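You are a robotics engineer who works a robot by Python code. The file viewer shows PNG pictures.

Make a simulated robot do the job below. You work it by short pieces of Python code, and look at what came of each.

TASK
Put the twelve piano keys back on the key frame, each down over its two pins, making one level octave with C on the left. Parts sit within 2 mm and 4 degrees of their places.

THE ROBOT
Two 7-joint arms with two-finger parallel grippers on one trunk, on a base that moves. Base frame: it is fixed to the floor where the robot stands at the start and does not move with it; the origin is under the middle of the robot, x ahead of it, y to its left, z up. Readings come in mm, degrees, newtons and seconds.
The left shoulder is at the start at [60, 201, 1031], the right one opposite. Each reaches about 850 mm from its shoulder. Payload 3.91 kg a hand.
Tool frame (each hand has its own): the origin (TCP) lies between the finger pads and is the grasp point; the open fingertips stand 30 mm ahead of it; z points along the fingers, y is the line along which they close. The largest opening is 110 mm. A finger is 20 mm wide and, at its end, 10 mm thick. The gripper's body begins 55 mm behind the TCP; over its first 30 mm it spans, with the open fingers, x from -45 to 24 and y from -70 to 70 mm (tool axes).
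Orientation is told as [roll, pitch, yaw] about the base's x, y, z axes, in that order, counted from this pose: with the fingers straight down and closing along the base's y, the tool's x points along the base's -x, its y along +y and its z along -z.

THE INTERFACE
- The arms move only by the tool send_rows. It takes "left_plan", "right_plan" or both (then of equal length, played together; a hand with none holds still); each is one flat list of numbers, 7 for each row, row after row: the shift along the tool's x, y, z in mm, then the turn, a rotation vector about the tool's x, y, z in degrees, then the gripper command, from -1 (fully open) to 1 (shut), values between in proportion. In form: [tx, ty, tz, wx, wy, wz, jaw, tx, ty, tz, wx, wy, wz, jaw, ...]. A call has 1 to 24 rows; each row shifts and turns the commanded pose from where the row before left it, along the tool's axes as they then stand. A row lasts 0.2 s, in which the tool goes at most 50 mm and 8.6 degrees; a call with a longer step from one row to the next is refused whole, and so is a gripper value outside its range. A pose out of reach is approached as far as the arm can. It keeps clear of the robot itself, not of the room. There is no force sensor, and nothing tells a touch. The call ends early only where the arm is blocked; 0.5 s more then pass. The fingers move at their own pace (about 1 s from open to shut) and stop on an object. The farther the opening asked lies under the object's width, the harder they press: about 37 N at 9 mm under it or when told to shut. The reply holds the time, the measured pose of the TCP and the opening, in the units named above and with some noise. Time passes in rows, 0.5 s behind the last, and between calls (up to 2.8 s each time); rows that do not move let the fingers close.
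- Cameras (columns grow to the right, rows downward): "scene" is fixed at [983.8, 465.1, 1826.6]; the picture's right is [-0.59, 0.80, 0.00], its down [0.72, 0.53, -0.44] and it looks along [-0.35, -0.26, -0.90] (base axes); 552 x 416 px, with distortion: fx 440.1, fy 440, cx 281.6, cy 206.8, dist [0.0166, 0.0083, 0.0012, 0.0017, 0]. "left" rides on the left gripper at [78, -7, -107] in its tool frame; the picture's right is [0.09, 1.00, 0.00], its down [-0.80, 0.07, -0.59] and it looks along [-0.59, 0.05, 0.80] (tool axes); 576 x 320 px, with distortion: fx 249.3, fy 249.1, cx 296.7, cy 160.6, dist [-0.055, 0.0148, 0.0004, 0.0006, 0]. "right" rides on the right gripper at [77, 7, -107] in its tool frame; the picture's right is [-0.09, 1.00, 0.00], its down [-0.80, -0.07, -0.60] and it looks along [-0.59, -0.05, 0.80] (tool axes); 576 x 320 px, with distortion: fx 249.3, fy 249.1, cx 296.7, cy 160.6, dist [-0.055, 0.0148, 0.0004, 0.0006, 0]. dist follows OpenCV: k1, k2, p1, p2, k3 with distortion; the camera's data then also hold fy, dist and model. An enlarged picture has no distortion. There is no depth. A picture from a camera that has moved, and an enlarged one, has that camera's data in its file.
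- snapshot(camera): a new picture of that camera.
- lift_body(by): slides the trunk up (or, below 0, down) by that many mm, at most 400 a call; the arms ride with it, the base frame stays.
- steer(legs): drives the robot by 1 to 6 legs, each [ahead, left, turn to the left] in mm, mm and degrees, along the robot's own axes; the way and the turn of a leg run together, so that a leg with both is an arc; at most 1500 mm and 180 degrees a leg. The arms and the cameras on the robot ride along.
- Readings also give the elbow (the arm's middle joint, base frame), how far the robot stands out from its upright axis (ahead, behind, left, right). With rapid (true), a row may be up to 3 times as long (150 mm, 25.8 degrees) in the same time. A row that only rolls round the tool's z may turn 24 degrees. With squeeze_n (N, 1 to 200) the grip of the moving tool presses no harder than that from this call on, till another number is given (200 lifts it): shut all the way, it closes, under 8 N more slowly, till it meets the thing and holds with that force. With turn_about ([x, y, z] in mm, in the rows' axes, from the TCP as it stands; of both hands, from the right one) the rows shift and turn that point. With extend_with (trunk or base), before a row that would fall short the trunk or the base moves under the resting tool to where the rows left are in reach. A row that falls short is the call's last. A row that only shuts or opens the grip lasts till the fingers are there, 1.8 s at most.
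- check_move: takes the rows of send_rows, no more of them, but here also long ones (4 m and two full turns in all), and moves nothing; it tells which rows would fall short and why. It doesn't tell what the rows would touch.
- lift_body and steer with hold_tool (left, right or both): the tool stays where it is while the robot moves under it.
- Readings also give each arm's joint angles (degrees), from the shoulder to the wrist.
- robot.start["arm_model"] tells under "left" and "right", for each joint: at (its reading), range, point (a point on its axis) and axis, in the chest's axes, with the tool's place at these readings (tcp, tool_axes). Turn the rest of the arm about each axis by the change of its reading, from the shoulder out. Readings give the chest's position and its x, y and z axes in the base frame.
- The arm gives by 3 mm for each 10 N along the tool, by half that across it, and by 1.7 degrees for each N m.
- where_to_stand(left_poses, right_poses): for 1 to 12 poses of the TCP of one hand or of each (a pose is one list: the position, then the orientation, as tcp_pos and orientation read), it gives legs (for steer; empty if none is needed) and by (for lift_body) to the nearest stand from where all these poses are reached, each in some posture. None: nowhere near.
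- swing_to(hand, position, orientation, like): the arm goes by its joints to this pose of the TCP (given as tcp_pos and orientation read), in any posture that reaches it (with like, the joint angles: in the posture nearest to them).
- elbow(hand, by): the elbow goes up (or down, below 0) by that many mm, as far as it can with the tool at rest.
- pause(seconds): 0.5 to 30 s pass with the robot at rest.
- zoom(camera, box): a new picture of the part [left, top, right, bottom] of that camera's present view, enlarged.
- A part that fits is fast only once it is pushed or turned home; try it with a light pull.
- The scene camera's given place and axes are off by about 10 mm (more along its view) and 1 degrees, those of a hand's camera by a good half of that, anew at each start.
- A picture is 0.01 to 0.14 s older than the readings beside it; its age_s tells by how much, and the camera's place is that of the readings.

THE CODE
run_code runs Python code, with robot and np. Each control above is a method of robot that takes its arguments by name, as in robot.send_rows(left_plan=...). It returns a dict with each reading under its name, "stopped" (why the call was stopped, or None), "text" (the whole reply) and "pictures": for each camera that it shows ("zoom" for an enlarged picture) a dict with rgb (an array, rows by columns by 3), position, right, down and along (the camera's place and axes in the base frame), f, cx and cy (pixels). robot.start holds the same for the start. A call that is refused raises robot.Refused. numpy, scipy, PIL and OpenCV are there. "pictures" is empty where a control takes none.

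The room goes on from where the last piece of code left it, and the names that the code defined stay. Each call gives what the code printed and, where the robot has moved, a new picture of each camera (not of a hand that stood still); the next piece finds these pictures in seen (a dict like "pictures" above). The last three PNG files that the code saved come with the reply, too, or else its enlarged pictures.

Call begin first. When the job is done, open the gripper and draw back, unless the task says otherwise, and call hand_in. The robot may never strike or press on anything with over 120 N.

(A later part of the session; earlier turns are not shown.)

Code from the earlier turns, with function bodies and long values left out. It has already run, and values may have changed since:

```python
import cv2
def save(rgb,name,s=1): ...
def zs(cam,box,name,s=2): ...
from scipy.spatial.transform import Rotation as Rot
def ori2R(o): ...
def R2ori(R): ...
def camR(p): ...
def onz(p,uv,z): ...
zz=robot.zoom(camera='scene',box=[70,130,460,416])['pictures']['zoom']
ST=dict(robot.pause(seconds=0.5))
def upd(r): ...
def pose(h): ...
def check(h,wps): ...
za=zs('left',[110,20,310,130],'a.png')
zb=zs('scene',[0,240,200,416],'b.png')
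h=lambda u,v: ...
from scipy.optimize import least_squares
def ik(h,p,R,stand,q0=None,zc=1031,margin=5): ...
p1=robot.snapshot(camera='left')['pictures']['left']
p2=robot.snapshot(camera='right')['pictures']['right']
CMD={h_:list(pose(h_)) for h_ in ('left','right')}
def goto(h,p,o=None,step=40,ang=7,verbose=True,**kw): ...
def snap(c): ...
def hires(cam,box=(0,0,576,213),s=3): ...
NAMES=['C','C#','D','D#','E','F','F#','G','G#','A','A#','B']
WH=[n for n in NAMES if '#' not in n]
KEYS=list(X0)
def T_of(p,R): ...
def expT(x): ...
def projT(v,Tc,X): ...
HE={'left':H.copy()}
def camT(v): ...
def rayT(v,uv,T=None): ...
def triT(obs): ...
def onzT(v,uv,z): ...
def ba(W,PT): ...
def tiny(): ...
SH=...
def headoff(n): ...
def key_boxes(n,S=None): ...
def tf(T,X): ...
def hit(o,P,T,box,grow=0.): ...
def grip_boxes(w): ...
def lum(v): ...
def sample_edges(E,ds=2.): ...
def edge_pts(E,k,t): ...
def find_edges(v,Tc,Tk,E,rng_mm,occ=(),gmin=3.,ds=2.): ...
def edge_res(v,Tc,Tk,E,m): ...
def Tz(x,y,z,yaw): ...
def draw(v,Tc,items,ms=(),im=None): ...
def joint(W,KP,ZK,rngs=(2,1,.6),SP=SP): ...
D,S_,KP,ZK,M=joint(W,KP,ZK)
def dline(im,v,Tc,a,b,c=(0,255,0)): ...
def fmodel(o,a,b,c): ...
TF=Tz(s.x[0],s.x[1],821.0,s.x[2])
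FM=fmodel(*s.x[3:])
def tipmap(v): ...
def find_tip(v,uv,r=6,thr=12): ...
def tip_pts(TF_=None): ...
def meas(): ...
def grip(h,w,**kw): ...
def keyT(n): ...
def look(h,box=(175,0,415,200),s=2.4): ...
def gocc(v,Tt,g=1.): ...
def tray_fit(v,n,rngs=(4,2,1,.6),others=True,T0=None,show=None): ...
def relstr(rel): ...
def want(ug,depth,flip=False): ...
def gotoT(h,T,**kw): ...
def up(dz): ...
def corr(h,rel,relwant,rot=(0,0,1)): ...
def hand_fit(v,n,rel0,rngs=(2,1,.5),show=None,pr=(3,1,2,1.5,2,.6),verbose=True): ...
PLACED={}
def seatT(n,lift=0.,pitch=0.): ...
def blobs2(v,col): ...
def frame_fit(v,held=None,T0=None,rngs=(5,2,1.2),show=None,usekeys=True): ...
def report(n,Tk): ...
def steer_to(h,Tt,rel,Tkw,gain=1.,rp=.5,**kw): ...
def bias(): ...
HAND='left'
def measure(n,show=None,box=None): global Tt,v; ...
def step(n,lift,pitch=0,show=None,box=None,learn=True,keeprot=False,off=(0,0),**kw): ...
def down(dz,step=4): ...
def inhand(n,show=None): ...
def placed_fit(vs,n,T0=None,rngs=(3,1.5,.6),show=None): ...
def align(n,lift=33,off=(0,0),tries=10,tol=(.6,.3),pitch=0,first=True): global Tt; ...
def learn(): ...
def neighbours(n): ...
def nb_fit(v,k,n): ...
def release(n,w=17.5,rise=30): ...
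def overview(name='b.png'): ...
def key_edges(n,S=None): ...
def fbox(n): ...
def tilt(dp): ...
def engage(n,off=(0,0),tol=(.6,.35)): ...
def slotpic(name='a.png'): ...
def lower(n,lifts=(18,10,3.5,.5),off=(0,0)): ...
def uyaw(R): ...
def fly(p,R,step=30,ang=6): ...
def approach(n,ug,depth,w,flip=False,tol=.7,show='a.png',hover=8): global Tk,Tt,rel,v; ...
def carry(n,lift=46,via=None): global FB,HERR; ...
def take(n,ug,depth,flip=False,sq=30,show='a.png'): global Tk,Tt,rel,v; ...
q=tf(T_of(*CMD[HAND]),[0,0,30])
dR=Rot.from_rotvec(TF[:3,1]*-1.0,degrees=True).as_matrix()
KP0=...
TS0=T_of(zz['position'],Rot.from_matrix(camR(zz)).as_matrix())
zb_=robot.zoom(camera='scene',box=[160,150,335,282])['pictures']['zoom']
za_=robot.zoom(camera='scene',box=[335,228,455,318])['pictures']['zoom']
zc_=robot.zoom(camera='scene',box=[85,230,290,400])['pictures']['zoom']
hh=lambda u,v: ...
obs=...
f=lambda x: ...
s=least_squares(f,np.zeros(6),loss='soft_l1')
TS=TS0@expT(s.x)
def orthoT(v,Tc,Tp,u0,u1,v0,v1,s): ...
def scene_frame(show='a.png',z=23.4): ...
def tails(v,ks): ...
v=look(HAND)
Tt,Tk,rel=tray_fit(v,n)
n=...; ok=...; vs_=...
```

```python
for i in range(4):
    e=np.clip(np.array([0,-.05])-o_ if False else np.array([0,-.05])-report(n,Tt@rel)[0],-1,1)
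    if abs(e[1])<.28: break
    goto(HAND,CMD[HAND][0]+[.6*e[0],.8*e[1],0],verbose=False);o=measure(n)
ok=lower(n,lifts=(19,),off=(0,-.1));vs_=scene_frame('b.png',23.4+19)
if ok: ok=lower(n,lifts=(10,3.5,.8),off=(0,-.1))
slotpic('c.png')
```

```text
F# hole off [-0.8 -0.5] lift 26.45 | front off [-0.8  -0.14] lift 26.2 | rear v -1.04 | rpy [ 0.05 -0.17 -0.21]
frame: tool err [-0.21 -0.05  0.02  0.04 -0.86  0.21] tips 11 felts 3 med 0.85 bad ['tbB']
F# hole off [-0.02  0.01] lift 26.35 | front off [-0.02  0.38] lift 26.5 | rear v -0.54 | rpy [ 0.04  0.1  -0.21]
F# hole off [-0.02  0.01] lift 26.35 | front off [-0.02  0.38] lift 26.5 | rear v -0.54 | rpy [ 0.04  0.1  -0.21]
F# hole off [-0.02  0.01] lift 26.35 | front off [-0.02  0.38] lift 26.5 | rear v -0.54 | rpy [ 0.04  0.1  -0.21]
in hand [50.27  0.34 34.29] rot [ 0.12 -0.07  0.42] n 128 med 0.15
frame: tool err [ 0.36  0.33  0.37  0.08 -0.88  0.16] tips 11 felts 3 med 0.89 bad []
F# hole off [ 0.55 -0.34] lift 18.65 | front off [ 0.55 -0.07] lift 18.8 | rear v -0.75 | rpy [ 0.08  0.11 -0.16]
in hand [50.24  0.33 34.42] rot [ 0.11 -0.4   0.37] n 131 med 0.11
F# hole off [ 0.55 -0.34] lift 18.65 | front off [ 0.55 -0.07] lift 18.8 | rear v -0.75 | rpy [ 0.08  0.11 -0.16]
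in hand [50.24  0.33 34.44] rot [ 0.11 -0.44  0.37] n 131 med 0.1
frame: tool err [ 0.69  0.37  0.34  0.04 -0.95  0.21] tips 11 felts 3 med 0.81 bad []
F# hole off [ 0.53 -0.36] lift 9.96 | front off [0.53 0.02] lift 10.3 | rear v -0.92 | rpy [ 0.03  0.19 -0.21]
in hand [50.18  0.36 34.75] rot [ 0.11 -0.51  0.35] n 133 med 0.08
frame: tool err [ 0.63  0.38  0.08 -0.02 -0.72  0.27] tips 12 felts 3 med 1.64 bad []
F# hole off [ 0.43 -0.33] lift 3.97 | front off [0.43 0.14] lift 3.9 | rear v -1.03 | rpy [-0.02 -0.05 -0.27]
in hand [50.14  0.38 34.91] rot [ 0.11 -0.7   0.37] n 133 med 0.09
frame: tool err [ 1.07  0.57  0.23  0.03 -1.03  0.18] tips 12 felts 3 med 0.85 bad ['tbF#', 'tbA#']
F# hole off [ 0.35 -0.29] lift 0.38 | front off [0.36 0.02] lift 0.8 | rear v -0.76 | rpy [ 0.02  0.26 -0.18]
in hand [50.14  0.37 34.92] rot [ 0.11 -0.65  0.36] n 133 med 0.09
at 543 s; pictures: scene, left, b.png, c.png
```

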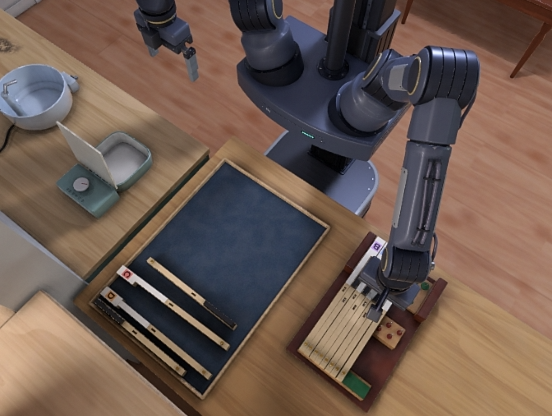

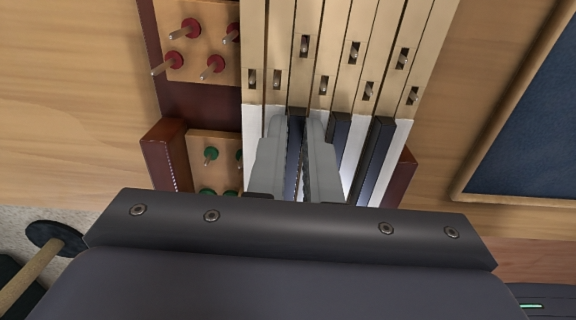

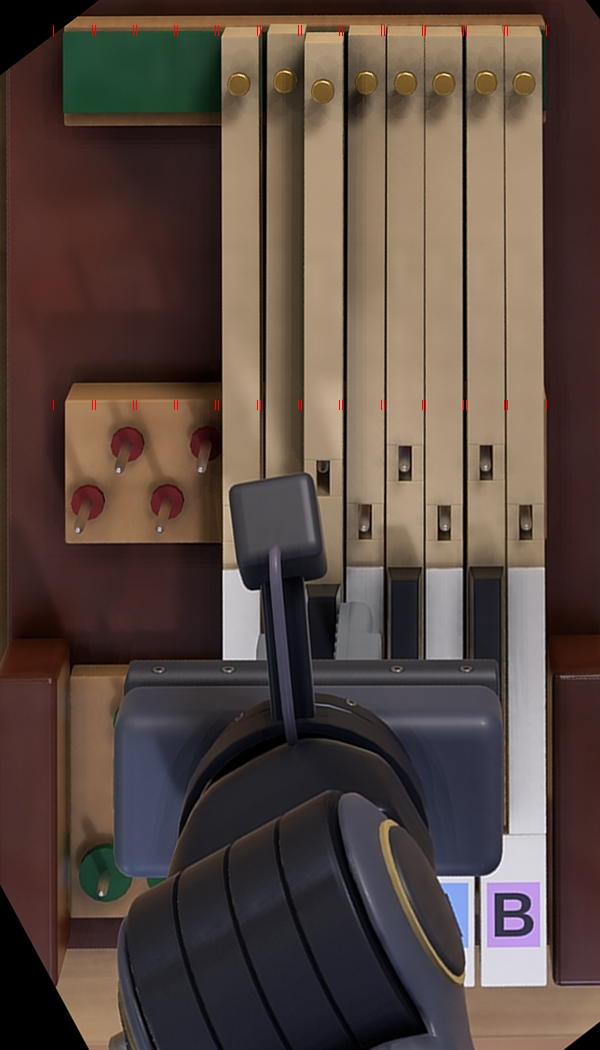

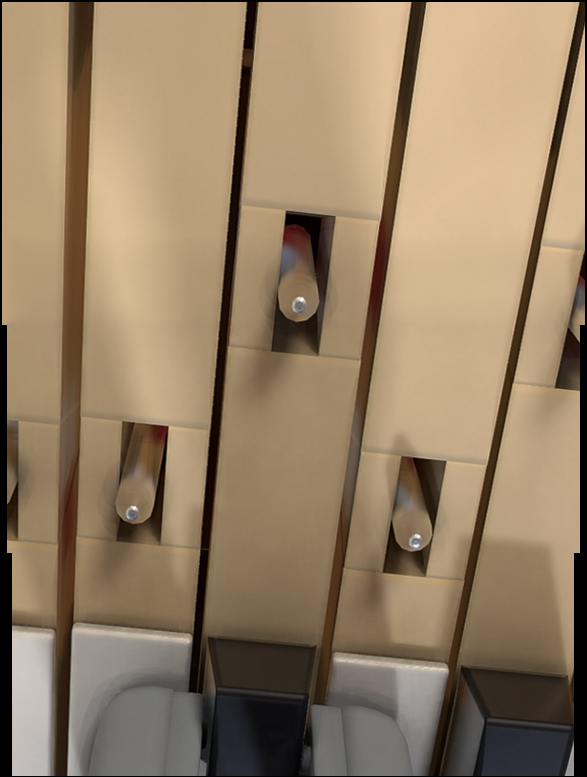

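```python
release(n,w=16)
fly([560,330,1000],ori2R([0,0,0]))
zc_['T']=TS;zb['T']=TS
for k,uv in dict(k4=(582,316),C=(470,367),D=(384,492),k5=(291,502)).items(): print(k,onzT(zc_,hh(*uv),ZK))
KP.update({'k4':[*onzT(zc_,hh(582,316),ZK)[:2],-90.],'C':[*onzT(zc_,hh(470,367),ZK)[:2],92.],'D':[*onzT(zc_,hh(384,492),ZK)[:2],90.3],'k5':[*onzT(zc_,hh(291,502),ZK)[:2],90.3]})
def scene_tray(ks=None,show='a.png'):
    v=hires('scene',(85,150,335,400),4);v['T']=TS
    for k in (ks or KP):
        E=key_edges(k);x=np.zeros(3);T0=keyT(k)
        for rg in(6,3,1.5,.8):
            m=find_edges(v,TS,T0@Tz(x[0],x[1],0,x[2]),E,rg,gmin=3)
            x=least_squares(lambda x:np.r_[edge_res(v,TS,T0@Tz(x[0],x[1],0,x[2]),E,m)/max(.5,rg/2),x/[5,5,3]],x,loss='cauchy').x
        T=T0@Tz(x[0],x[1],0,x[2]);KP[k]=[T[0,3],T[1,3],KP[k][2]+x[2]];print(k,np.round(KP[k],2))
    if show: save(draw(v,TS,[(keyT(k),key_edges(k)) for k in KP]),show)
    return v
vt=scene_tray()
za['T']=T_of(za['position'],camR(za))@np.linalg.inv(expT([75.3,-6.3,-106.6,-29.4,-26.9,81.85]))@HE['left']
print('counter',triT([(za,hh(245,432)),(zb,hh(196,238))]),'k5 slot',triT([(za,hh(608,231)),(zb,hh(644,438))]))
for z in (890,900,910):print(onzT(zb,hh(196,238),z),onzT(zb,hh(880,830),z))
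for z in (10,60):
    print([onz(p1,h(*uv),z).round(0).tolist() for uv in [(440,141),(500,144),(540,110),(553,30)]],[onz(p2,h(*uv),z).round(0).tolist() for uv in [(640,216),(590,217),(730,200)]])
```

```text
open 15.8
k4 [879.166 158.511 803.936]
C [928.757 132.981 803.936]
D [994.395 140.915 803.936]
k5 [1022.892  110.441  803.936]
k4 [879.48 160.25 -89.8 ]
C [928.74 133.48  91.9 ]
D [994.61 141.16  90.48]
k5 [1022.86  110.79   90.43]
counter (array([1074.54,  -73.54,  903.31]), array([0.23, 0.23])) k5 slot (array([1022.71,  110.4 ,  803.09]), array([0.01, 0.01]))
[1075.97   -80.934  890.   ] [1072.599  324.181  890.   ]
[1074.943  -75.185  900.   ] [1071.609  325.594  900.   ]
[1073.916  -69.436  910.   ] [1070.618  327.008  910.   ]
[[224.0, -3.0, 10.0], [220.0, 136.0, 10.0], [137.0, 224.0, 10.0], [-39.0, 242.0, 10.0]] [[239.0, -29.0, 10.0], [231.0, -150.0, 10.0], [218.0, 187.0, 10.0]]
[[230.0, 10.0, 60.0], [226.0, 144.0, 60.0], [147.0, 228.0, 60.0], [-22.0, 246.0, 60.0]] [[243.0, -32.0, 60.0], [236.0, -147.0, 60.0], [224.0, 176.0, 60.0]]
at 553 s; pictures: scene, left, a.png
```

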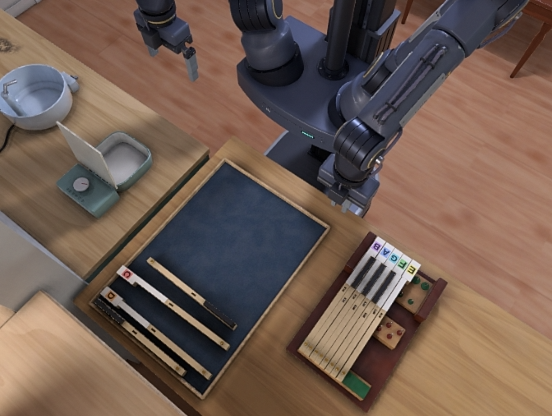

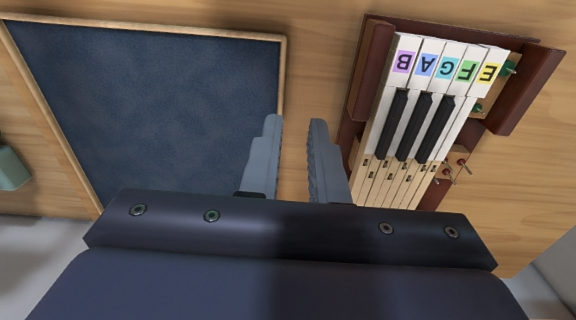

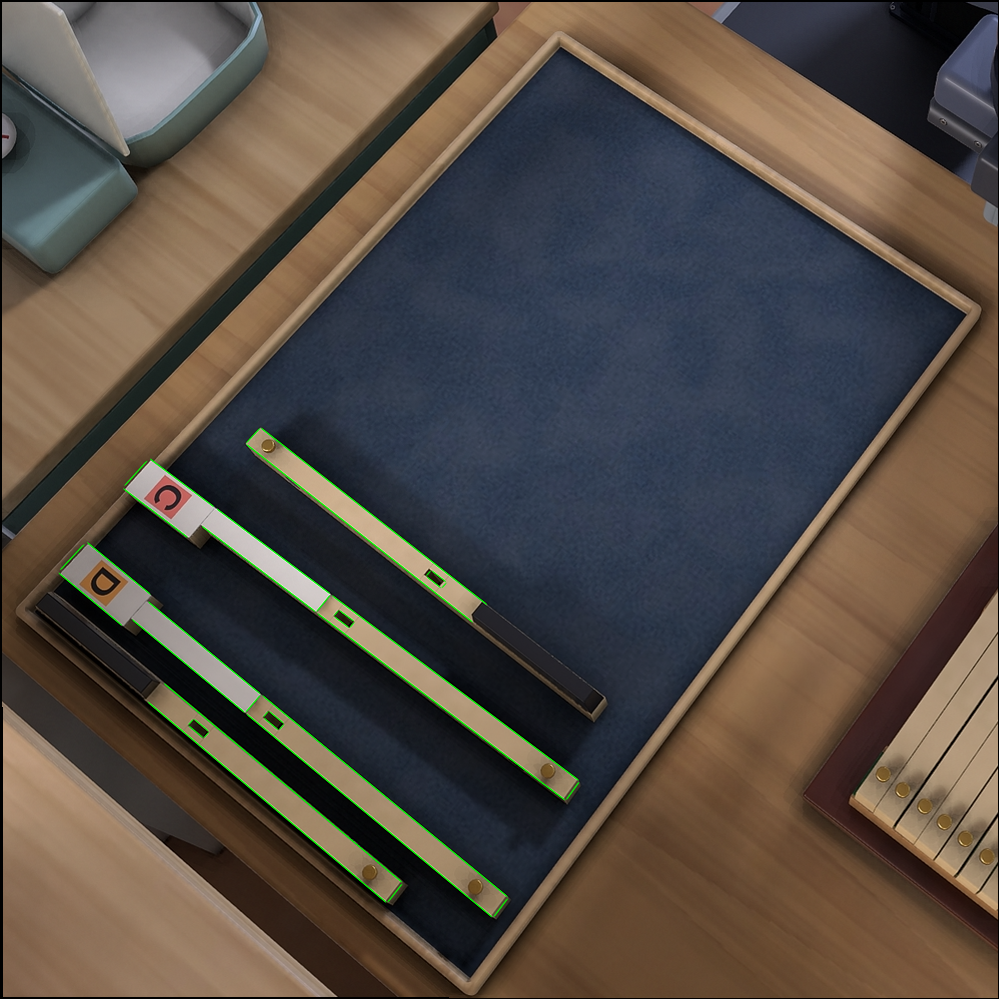

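```python
def resync(h): CMD[h]=list(pose(h))
def drive(legs):
    before=np.array(ST['robot x, y, heading']);r=upd(robot.steer(legs=legs));after=np.array(ST['robot x, y, heading'])
    D_=Tz(after[0],after[1],0,after[2])@np.linalg.inv(Tz(before[0],before[1],0,before[2]))
    for h_ in CMD:
        T=D_@T_of(*CMD[h_]);CMD[h_]=[T[:3,3],T[:3,:3]]
        if r.get('stopped'): resync(h_)
    print('base',after,'stands out',ST['stands out'],'cmd-read',{h_:(CMD[h_][0]-pose(h_)[0]).round(1).tolist() for h_ in CMD});return r
goto('left',[540,330,1080],[0,0,0],verbose=False)
drive([[-170,0,0]])
resync('right');x0,y0,_=ST['robot x, y, heading']
goto('right',[x0+340,y0+30,1100],[0,0,0]);print(ST['stands out'],ST['right_elbow'])
r=upd(robot.elbow(hand='right',by=30));print(ST['stands out'],ST['right_elbow'])
goto('left',[x0+200,y0+520,1120],[0,0,90]);a=snap('left')
goto('left',[x0+200,y0+520,1120],[0,-25,120]);b=snap('left')
save(np.vstack([a['rgb'][::-1,::-1],b['rgb'][::-1,::-1]]),'a.png',1.5)
```

```text
base [10.5 59.5  0.1] stands out [408.0, 287.0, 382.0, 384.0] cmd-read {'left': [-1.4, 1.8, 0.4], 'right': [-2.5, 2.0, -0.2]}
right at [ 349.3   88.1 1102.8] [0.1, 0.0, -0.1] err [-1.2 -1.4  2.8] [ 0.1 -0.  -0.1] w 109.5
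[403.0, 287.0, 382.0, 298.0] [170.3, -163.3, 1350.0]
[403.0, 287.0, 383.0, 297.0] [151.5, -149.0, 1358.5]
left at [ 214.2  578.7 1119. ] [0.2, -0.1, 89.7] err [ 3.7 -0.8 -1. ] [ 0.1  0.2 -0.3] w 15.8
left at [ 212.1  578.1 1119.7] [0.1, -24.9, 119.8] err [ 1.6 -1.4 -0.3] [-0.13  0.03 -0.16] w 15.8
at 564 s; pictures: scene, right, left, a.png
```

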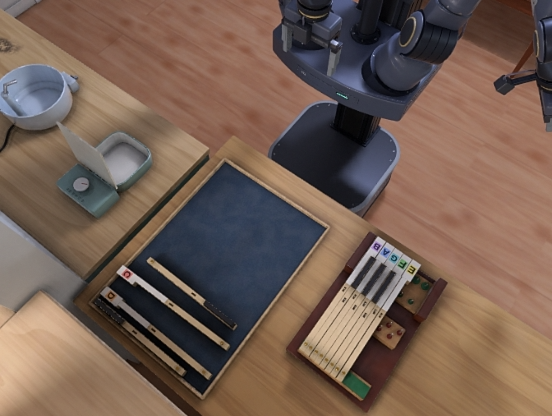

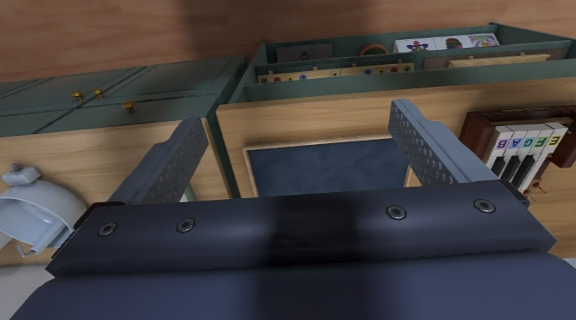

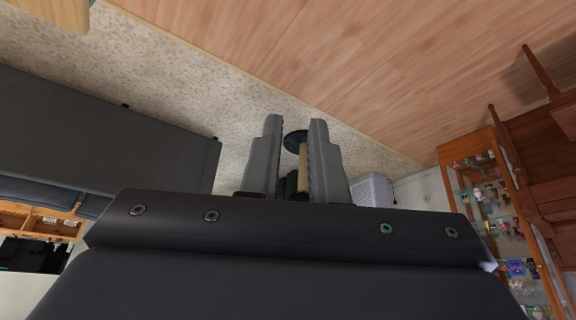

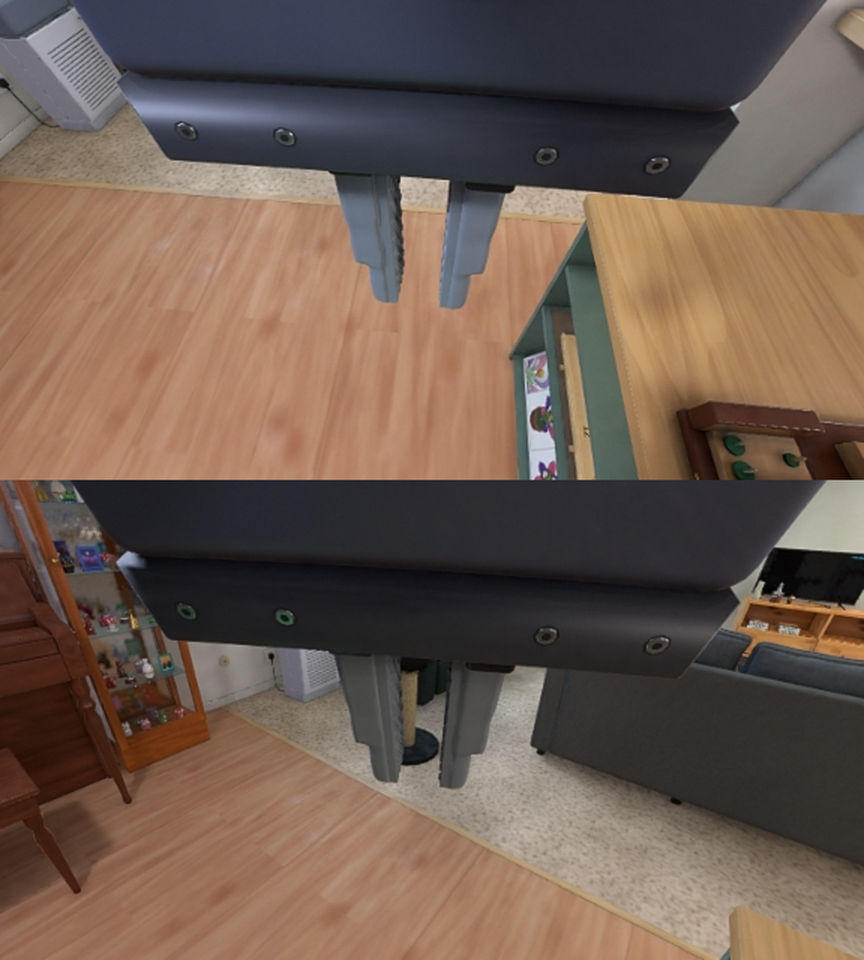

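```python
S=dict(seen['scene']);S['position']=TS[:3,3];S['right'],S['down'],S['along']=TS[:3,:3].T
print('table edge',[onz(S,uv,778).round(0).tolist() for uv in [(231,137),(358,215),(551,335)]])
print('bench leg',onz(robot.start['pictures']['scene'],(513,76),0),'from hand',onz(b,(575-77/1.5,319-(890-480)/1.5),0))
x0,y0,_=ST['robot x, y, heading']
goto('left',[x0+330,y0+300,1100],[0,0,90]);goto('left',[x0+330,y0+250,1100],[0,0,90]);goto('right',[x0+320,y0-120,1100],[0,0,0])
drive([[0,180,0],[0,0,-90]])
```

```text
table edge [[475.0, -65.0, 778.0], [461.0, 354.0, 778.0], [447.0, 875.0, 778.0]]
bench leg [-1104.31    462.377     0.   ] from hand [-1141.453   499.495     0.   ]
left at [ 341.8  358.6 1097.5] [0.4, -0.1, 89.7] err [ 1.4 -0.9 -2.5] [ 0.1  0.4 -0.3] w 15.8
left at [ 340.   309.1 1098.5] [0.4, -0.1, 89.8] err [-0.4 -0.4 -1.5] [ 0.1  0.4 -0.2] w 15.8
right at [ 329.   -59.8 1100.7] [0.1, 0.0, -0.1] err [-1.4  0.7  0.7] [ 0.1 -0.  -0.1] w 109.5
base [ 13.  237.3 -90.6] stands out [386.0, 287.0, 374.0, 378.0] cmd-read {'left': [-0.7, 0.6, 1.7], 'right': [-2.5, -0.7, -1.2]}
at 575 s; pictures: scene, right, left
```

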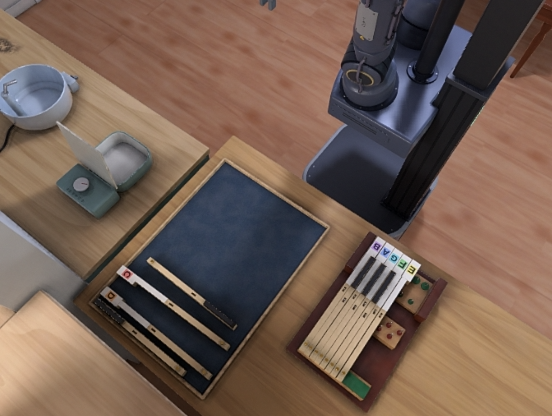

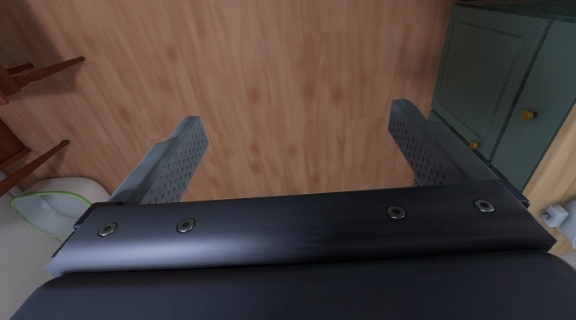

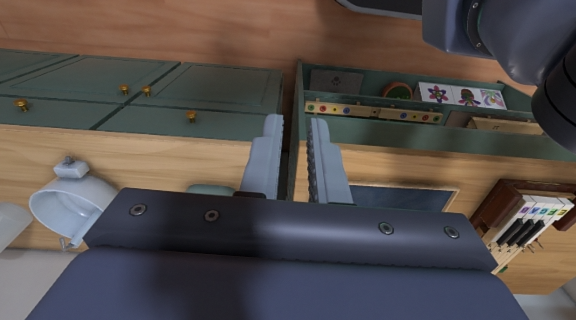

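```python
for d in (20,20,20,20,20,20,20):
    t0=ST['time_s'];drive([[0,d,0]]);print('   dt',round(ST['time_s']-t0,2))
tiny()
```

```text
base [ 34.6 237.  -90.6] stands out [386.0, 287.0, 373.0, 379.0] cmd-read {'left': [0.9, -0.5, 1.0], 'right': [-0.4, 0.5, -0.9]}
   dt 0.9
base [ 50.4 234.3 -90.4] stands out [386.0, 287.0, 375.0, 378.0] cmd-read {'left': [-3.1, -3.4, 1.1], 'right': [-3.7, -3.0, -0.7]}
   dt 1.2
base [ 76.5 240.3 -90.7] stands out [386.0, 287.0, 379.0, 374.0] cmd-read {'left': [-2.3, 2.0, 1.0], 'right': [-4.1, 2.7, -1.5]}
   dt 0.7
base [ 90.6 235.3 -90.6] stands out [386.0, 287.0, 379.0, 374.0] cmd-read {'left': [-9.0, -1.5, 2.8], 'right': [-11.3, -1.6, 0.0]}
   dt 0.7
base [112.6 232.4 -90.6] stands out [386.0, 287.0, 375.0, 378.0] cmd-read {'left': [-4.2, -5.0, 0.0], 'right': [-4.5, -4.7, -1.0]}
   dt 1.2
base [130.7 236.6 -90.6] stands out [386.0, 287.0, 373.0, 379.0] cmd-read {'left': [-4.6, 0.3, 0.8], 'right': [-4.8, 0.3, -0.4]}
   dt 0.9
base [152.  236.8 -90.5] stands out [386.0, 287.0, 373.0, 379.0] cmd-read {'left': [-1.6, 0.9, 1.3], 'right': [-2.4, 0.2, -1.2]}
   dt 0.9
at 581 s; pictures: scene, right, left, t.png
```

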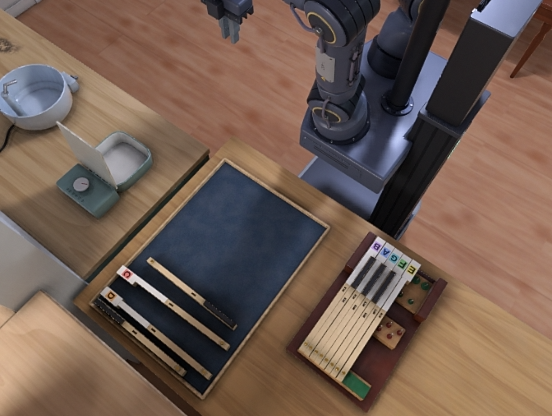

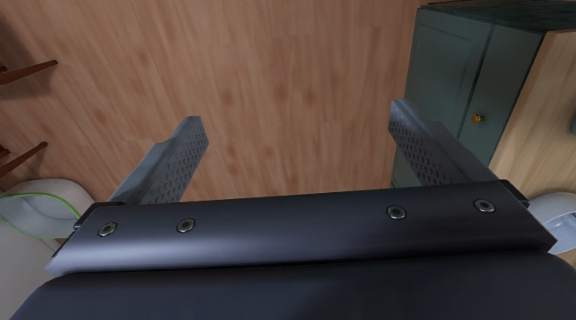

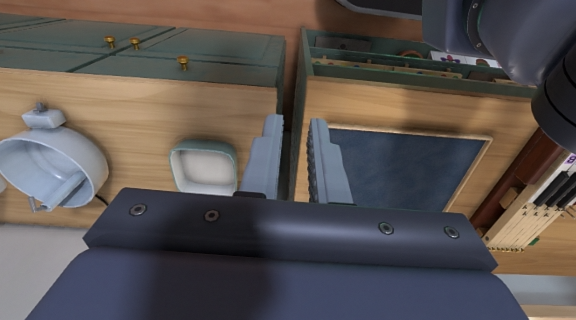

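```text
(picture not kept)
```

```python
drive([[50,17,0]]);upd(robot.pause(seconds=2));print(ST['robot x, y, heading'])
ps=[]
for i in range(1):
    resync('left');resync('right')
YMID=0.
def leanT(k,deg):
    # the key tipped toward the robot about its near bottom edge
    T=keyT(k);q=T[:3,3]+[-SH['hw'],0,-SH['H']];R=Rot.from_euler('y',-deg,degrees=True).as_matrix()
    return T_of(q-R@q,R)@T
for k,Wn,ln in [('k4',want(-50,-4.5,True),0),('C',want(40,11),0),('D',want(40,11),0),('D',want(40,11),5),('k5',want(-50,-4.5,True),10)]:
    Tg=leanT(k,ln)@np.linalg.inv(Wn);q,e,el=ik('left',Tg[:3,3],Tg[:3,:3],ST['robot x, y, heading'],zc=ST['chest position'][2]);q2,e2,_=ik('left',Tg[:3,3]+[0,0,80],Tg[:3,:3],ST['robot x, y, heading'],zc=ST['chest position'][2])
    print(k,ln,Tg[:3,3].round(0),q.round(0),round(e,1),round(e2,1),el.round(0),check('left',[([750,170,960],[0,0,90]),([750,170,960],[0,0,0]),(Tg[:3,3]+[0,0,80],Tg[:3,:3]),(Tg[:3,3],Tg[:3,:3])]))
tiny()
```

```text
base [172.5 183.9 -90.8] stands out [386.0, 287.0, 375.0, 378.0] cmd-read {'left': [-1.2, -2.6, 1.2], 'right': [-2.1, -1.7, -0.6]}
[172.5, 183.9, -90.8]
k4 0 [879. 210. 838.] [ -42.  -31. -142.   95. -159.  -27. -128.] 81.1 75.9 [ 583.  252. 1263.] every row is in reach
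C 0 [927. 173. 823.] [  76.   46.  -42.   62. -143.  -63. -112.] 0.0 92.2 [ 674.   59. 1170.] every row is in reach
D 0 [994. 181. 823.] [  84.   60.  -52.   32. -130.  -79. -108.] 0.0 0.0 [ 704.   85. 1089.] every row is in reach
D 5 [991. 181. 823.] [  81.   55.  -47.   44. -134.  -68. -111.] 0.0 0.0 [ 695.   73. 1120.] every row is in reach
k5 10 [1013.   61.  839.] [ 86.  50.   4.  41.  -7.  60. -81.] 0.0 0.1 [ 688.  100. 1150.] every row is in reach
at 584 s; pictures: scene, right, left, t.png
```

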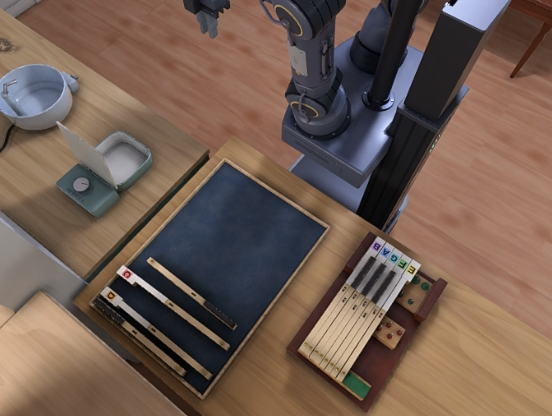

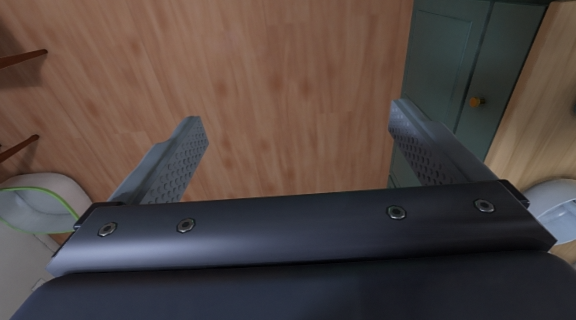

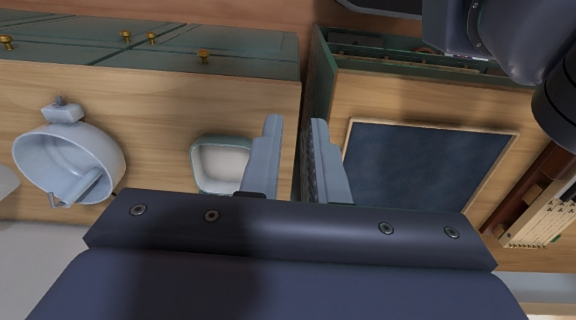

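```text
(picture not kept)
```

```python
fly([700,100,1080],ori2R([0,0,20]));goto('left',[750,150,960],verbose=False);print(ST['left_joint angles'])
n='k4';approach(n,-50,-4.5,22,flip=True,hover=19,tol=1.,show='c.png');print(ST['left_joint angles'])
```

```text
[23.5, 7.4, -78.6, 103.4, 13.3, 55.9, 4.2]
open 22.0
tool err [ 0.33  0.35  1.36  1.08 -0.01 -0.41] n 67 med 0.13 key in tool [49.67  1.43 65.62] rot [-1.08  0.01  0.46]
tool err [-2.1  -0.65 -0.01  0.33 -0.05 -0.3 ] n 65 med 0.09 key in tool [52.5   1.25 50.31] rot [-0.33  0.05 -0.05]
tool err [-1.77 -0.64 -0.16  0.11 -0.07 -0.32] n 66 med 0.09 key in tool [50.76  0.51 49.68] rot [-0.11  0.07 -0.06]
[65.7, 46.2, -65.6, 74.8, 54.3, 68.2, 49.3]
at 598 s; pictures: scene, left, c.png
```

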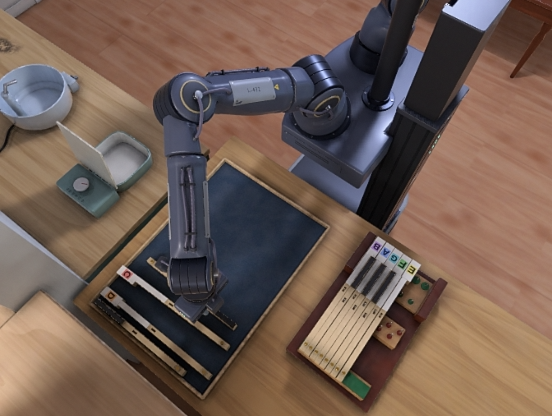

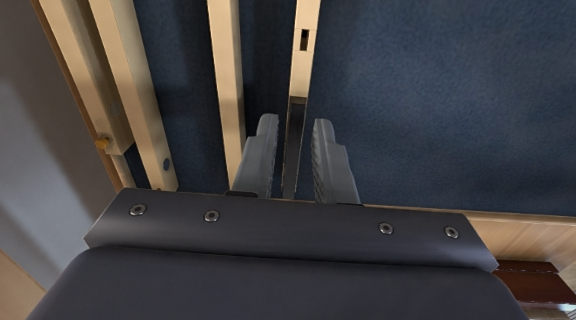

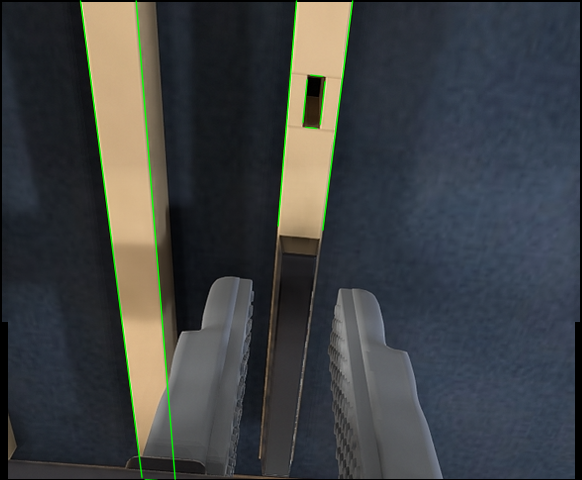

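```python
print(ST['left_elbow'])
def setdown(n,x,y,yaw,zb=0.,w=24):
    Tw=Tz(x,y,ZK,yaw)@np.linalg.inv(rel);z=CMD[HAND][0][2]
    fly([*Tw[:2,3],z],Tw[:3,:3]);gotoT(HAND,up(10)@Tw,verbose=False,step=20)
    upd(robot.pause(seconds=.5));ez=pose(HAND)[0][2]-CMD[HAND][0][2];print('z read-cmd',round(ez,1))
    gotoT(HAND,up(zb-.5)@Tw,step=3.5)
    print('open',grip(HAND,w));KP[n]=[x,y,yaw]
    v=look(HAND);Tt_,Tk_,r_=tray_fit(v,n,others=False,T0=T_of(*CMD[HAND]))
    down(-25,step=10);goto(HAND,[*CMD[HAND][0][:2],930],verbose=False)
ok=take(n,-50,-4.5,flip=True)
if ok: setdown(n,640,160,-90)
n='C';approach(n,40,11,22,tol=1.,show='c.png');print(ST['left_joint angles'],ST['left_elbow'])
```

```text
[654.2, 18.8, 1174.1]
tool err [-1.52 -0.75  1.88  0.04 -0.12 -0.35] n 63 med 0.09 key in tool [50.53  0.5  32.4 ] rot [-0.04  0.12 -0.05]
tool err [-1.84 -1.35  1.43  0.06 -0.12 -0.34] n 63 med 0.1 key in tool [50.84  0.77 34.54] rot [-0.06  0.12 -0.04]
grip 9.6
in hand [50.84  0.2  33.75] rot [0.11 0.06 0.23] n 131 med 0.11
z read-cmd 0.4
left at [640.3 212.  839.3] [0.1, 0.1, 90.2] err [0.2 1.2 2.1] [-0.16 -0.01 -0.03] w 9.6
open 23.8
tool err [ 0.36  0.21  2.02  0.   -0.02 -0.08] n 67 med 0.12 key in tool [50.48  0.06 31.22] rot [0.1  0.07 0.33]
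open 21.9
tool err [-0.18 -3.4   4.1  -0.    0.1  -0.42] n 164 med 0.1 key in tool [40.07  3.71 51.97] rot [ 0.   -0.1   0.44]
tool err [-0.85 -2.63  3.26 -0.    0.02 -0.39] n 151 med 0.04 key in tool [40.68 -0.79 38.84] rot [ 0.   -0.02 -0.03]
[68.9, 50.0, -60.3, 61.6, 51.8, 71.1, 61.5] [670.1, 27.3, 1151.4]
at 622 s; pictures: scene, left, a.png, c.png
```

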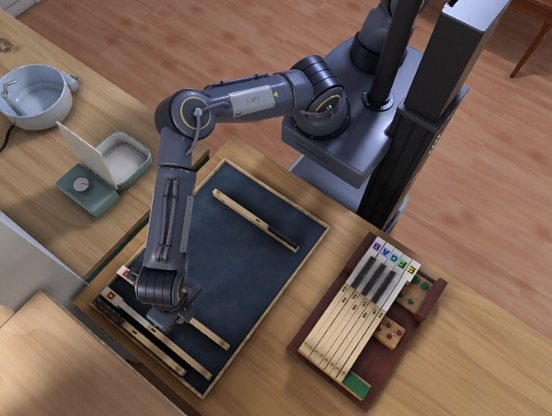

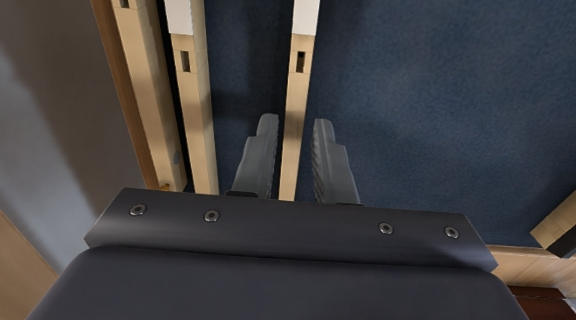

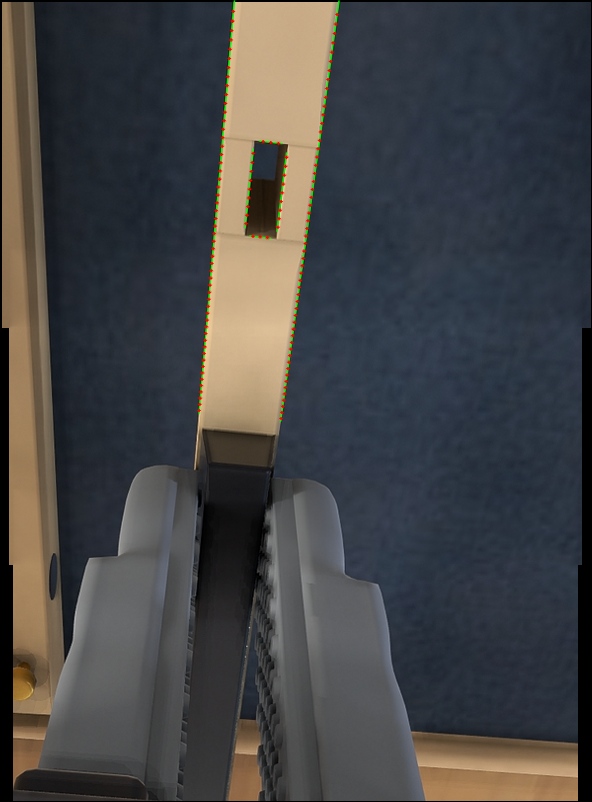

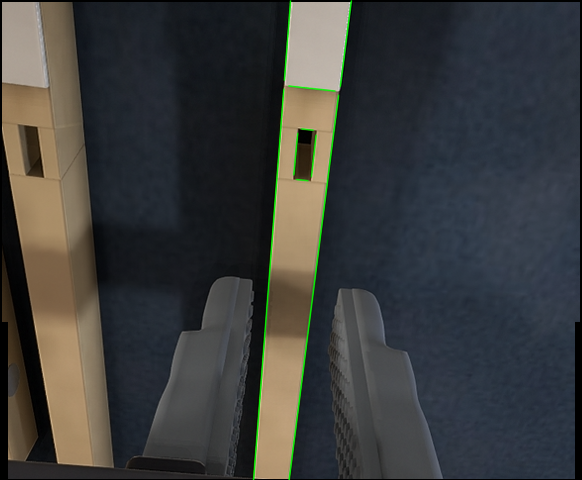

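```python
ok=take(n,40,11,show=None)
if ok: setdown(n,700,140,90,zb=1.5)
n='D';KP_={k:KP[k] for k in KP}
print(grip(HAND,18.5))
Tg=keyT(n)@np.linalg.inv(want(40,11))
goto(HAND,[Tg[0,3]-4,Tg[1,3],920],Tg[:3,:3]);goto(HAND,[Tg[0,3]-4,Tg[1,3],862],step=15)
v=look(HAND);Tt,Tk,rel=tray_fit(v,n,show='c.png');print(ST['left_joint angles'],ST['left_elbow'])
zs('scene',[60,250,230,378],'b.png',1.6);
```

```text
tool err [-0.8  -2.02  1.47 -0.01  0.03 -0.39] n 133 med 0.06 key in tool [40.64 -1.39 20.8 ] rot [ 0.01 -0.03 -0.03]
tool err [-1.07 -1.31  1.09 -0.    0.02 -0.38] n 133 med 0.05 key in tool [40.91 -1.13 19.73] rot [ 0.   -0.02 -0.04]
grip 11.5
in hand [40.52  0.24 19.58] rot [ 0.08 -0.26  0.13] n 187 med 0.07
z read-cmd 0.7
left at [701.4 181.3 824.7] [0.2, 0.3, 90.5] err [1.2 0.7 0.4] [-0.04  0.12  0.37] w 11.5
open 23.6
tool err [-0.33  0.    1.5   0.01 -0.02 -0.1 ] n 110 med 0.08 key in tool [40.86  0.31 19.06] rot [ 0.08 -0.24  0.25]
18.7
left at [991.2 181.6 919.2] [0.1, 0.2, 90.7] err [ 0.9  0.4 -0.8] [-0.2   0.1   0.22] w 18.7
left at [990.6 182.  859.6] [0.0, 0.2, 90.6] err [ 0.3  0.8 -2.4] [-0.2  -0.    0.12] w 18.7
tool err [-0.62  0.83  1.69  2.66  0.02 -0.41] n 159 med 0.09 key in tool [40.63 -1.78 56.54] rot [-2.66 -0.02  0.44]
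[83.0, 56.8, -53.9, 32.4, 50.5, 82.4, 72.2] [695.9, 84.4, 1107.0]
at 643 s; pictures: scene, left, c.png, b.png
```

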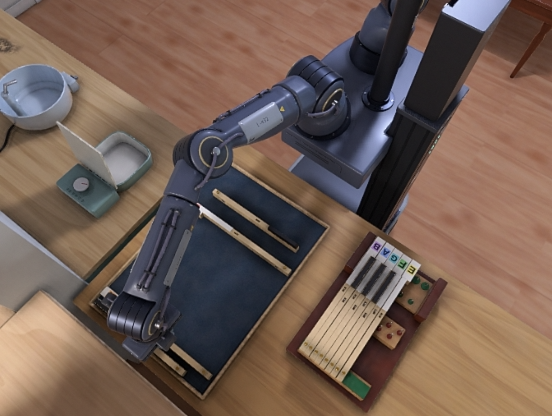

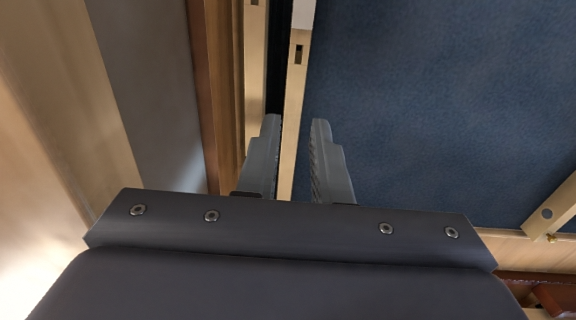

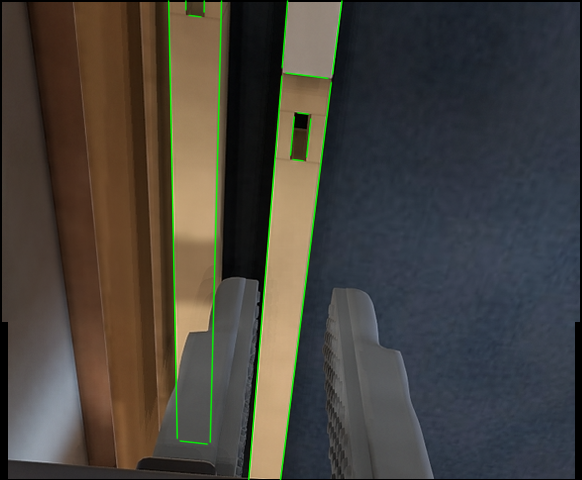

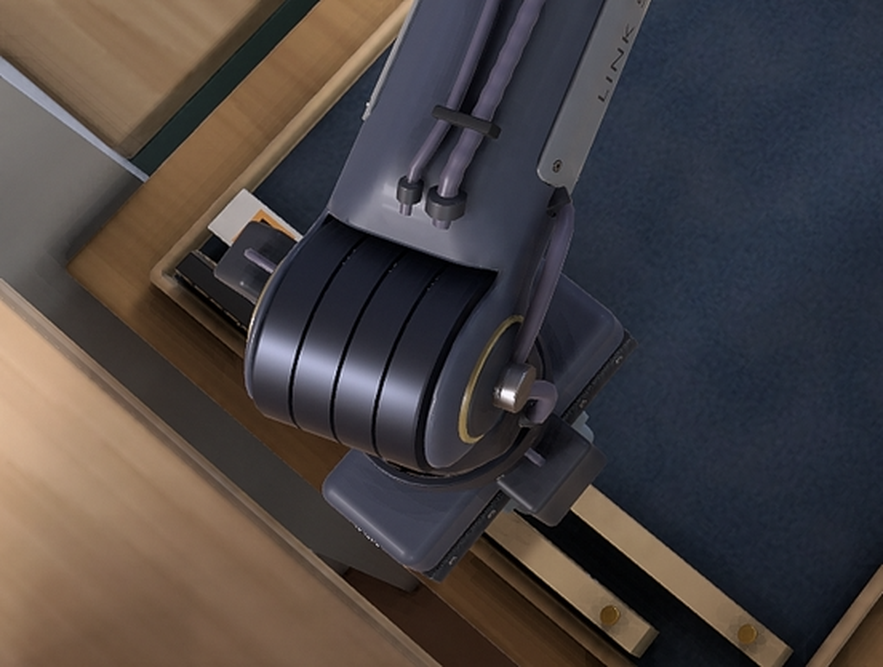

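```python
Tt,Tk,rel=tray_fit(v,n,others=False)
for uv in [(168,20),(221,20),(176,230),(217,230),(286,20),(340,20),(266,230),(309,230)]: print(uv,onzT({**v,'T':Tt@HE['left']},uv,ZK).round(1))
_tf=tray_fit
def tray_fit(v,n,**kw):
    kw['others']=False;return _tf(v,n,**kw)
for i in range(5):
    gotoT(HAND,T_of(*CMD[HAND])@T_of([0,.7*rel[1,3],rel[2,3]-38 if i==0 else 0],np.eye(3)),verbose=False,step=8)
    v=look(HAND);Tt,Tk,rel=tray_fit(v,n,show='c.png')
    if abs(rel[1,3])<.5:break
zs('scene',[60,250,230,378],'b.png',1.6);
```

```text
tool err [-0.65 -1.9   1.86 -0.    0.02 -0.41] n 157 med 0.04 key in tool [40.69 -1.79 56.22] rot [ 0.   -0.02  0.42]
(168, 20) [1029.5  118.3  803.9]
(221, 20) [1016.8  116.8  803.9]
(176, 230) [1028.   171.2  803.9]
(217, 230) [1015.9  169.8  803.9]
(286, 20) [1001.1  115.   803.9]
(340, 20) [988.1 113.5 803.9]
(266, 230) [1001.5  168.1  803.9]
(309, 230) [988.9 166.7 803.9]
tool err [-0.65 -1.97  1.89 -0.01  0.02 -0.42] n 148 med 0.06 key in tool [40.68 -0.46 37.97] rot [ 0.01 -0.02  0.44]
at 645 s; pictures: scene, left, c.png, b.png
```

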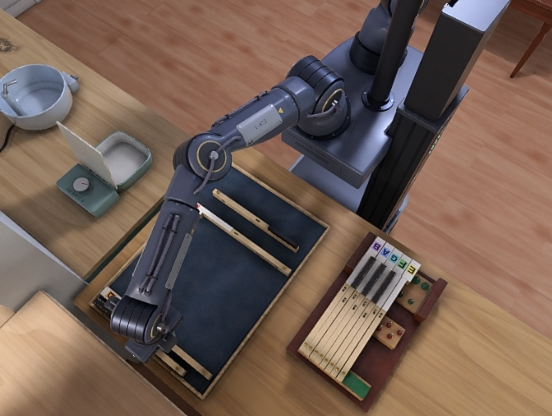

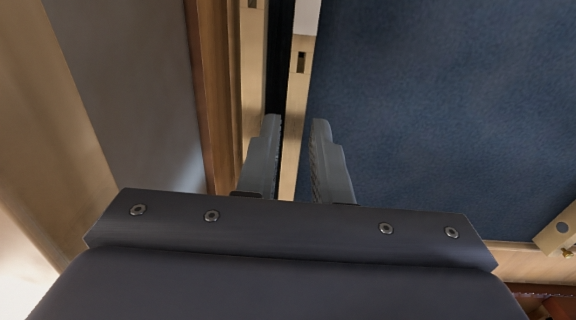

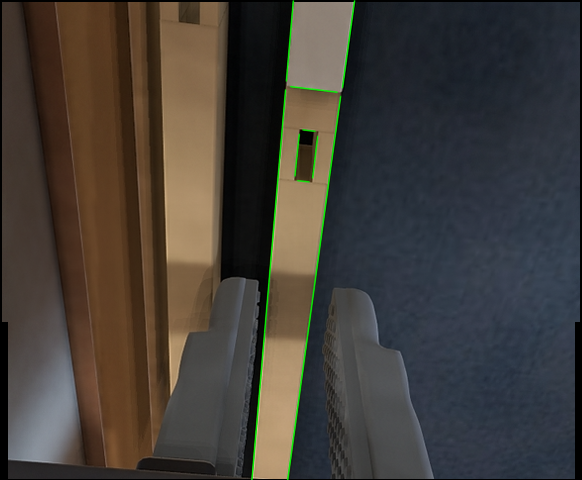

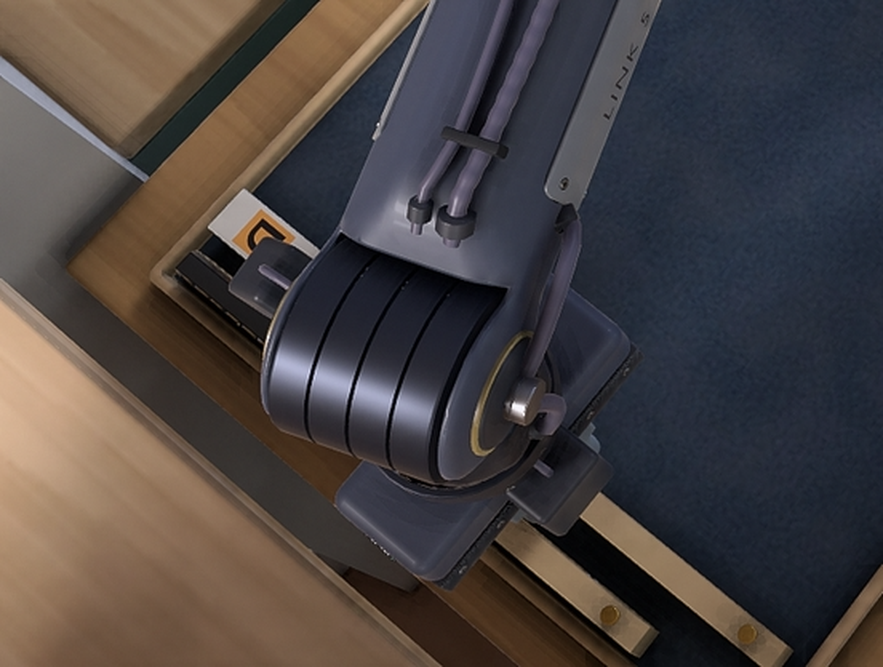

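```python
ok=take(n,40,10,show=None)
if ok: setdown(n,755,140,90,zb=1.5)
vt=scene_tray(show='a.png')
n='k5';print(grip(HAND,30))
Wn=want(-50,-4.5,True);TL=leanT(n,11);Tg=TL@np.linalg.inv(Wn);print(Tg[:3,3],R2ori(Tg[:3,:3]))
fly([900,70,930],ori2R([0,0,-89.6]))
Th=Tg@T_of([0,0,-45],np.eye(3));print(check(HAND,[(Th[:3,3]+[-10,0,30],Th[:3,:3]),(Th[:3,3],Th[:3,:3]),(Tg[:3,3],Tg[:3,:3])]))
goto(HAND,Th[:3,3]+[-10,0,30],Th[:3,:3],step=25);gotoT(HAND,Th,step=10)
v=look(HAND);Tt,Tk,rel=tray_fit(v,n,show='c.png');print(ST['left_joint angles'],ST['left_elbow'])
zs('scene',[60,250,230,378],'b.png',1.6);
```

```text
tool err [-1.   -1.68  1.43 -0.01  0.03 -0.4 ] n 130 med 0.05 key in tool [41.04 -0.76 20.46] rot [ 0.01 -0.03  0.42]
grip 11.6
in hand [41.7   0.38 20.06] rot [0.09 0.26 0.29] n 187 med 0.06
z read-cmd -0.5
left at [755.8 182.9 825.9] [0.2, 0.1, 90.6] err [0.6 1.3 0.7] [-0.36  0.11  0.31] w 11.6
open 23.7
tool err [-0.27  0.07  1.46  0.    0.02 -0.03] n 114 med 0.08 key in tool [41.97  0.34 19.61] rot [0.08 0.24 0.33]
k5 [1022.52  110.81   90.56]
k4 [640.8  161.76 -91.83]
C [701.4  139.81  90.26]
D [756.72 140.38  90.27]
29.4
[1012.1     60.809  838.707] [ 10.999  -0.106 -89.453]
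every row is in reach
left at [993.8  60.4 909.8] [10.7, -0.1, -89.7] err [ 0.3 -0.4 -3.1] [ 0.    0.3  -0.25] w 29.4
left at [1004.6   61.2  882.1] [10.9, -0.3, -89.7] err [ 1.1  0.4 -0.8] [-0.19  0.1  -0.25] w 29.4
tool err [ 1.56 -0.96 -5.69 -0.01  0.02 -0.09] n 66 med 0.23 key in tool [48.35  5.12 86.83] rot [11.01  0.1   0.1 ]
[73.2, 45.1, -28.0, 45.3, 21.1, 62.0, -92.1] [664.6, 50.4, 1176.6]
at 671 s; pictures: scene, left, a.png, c.png, b.png
```

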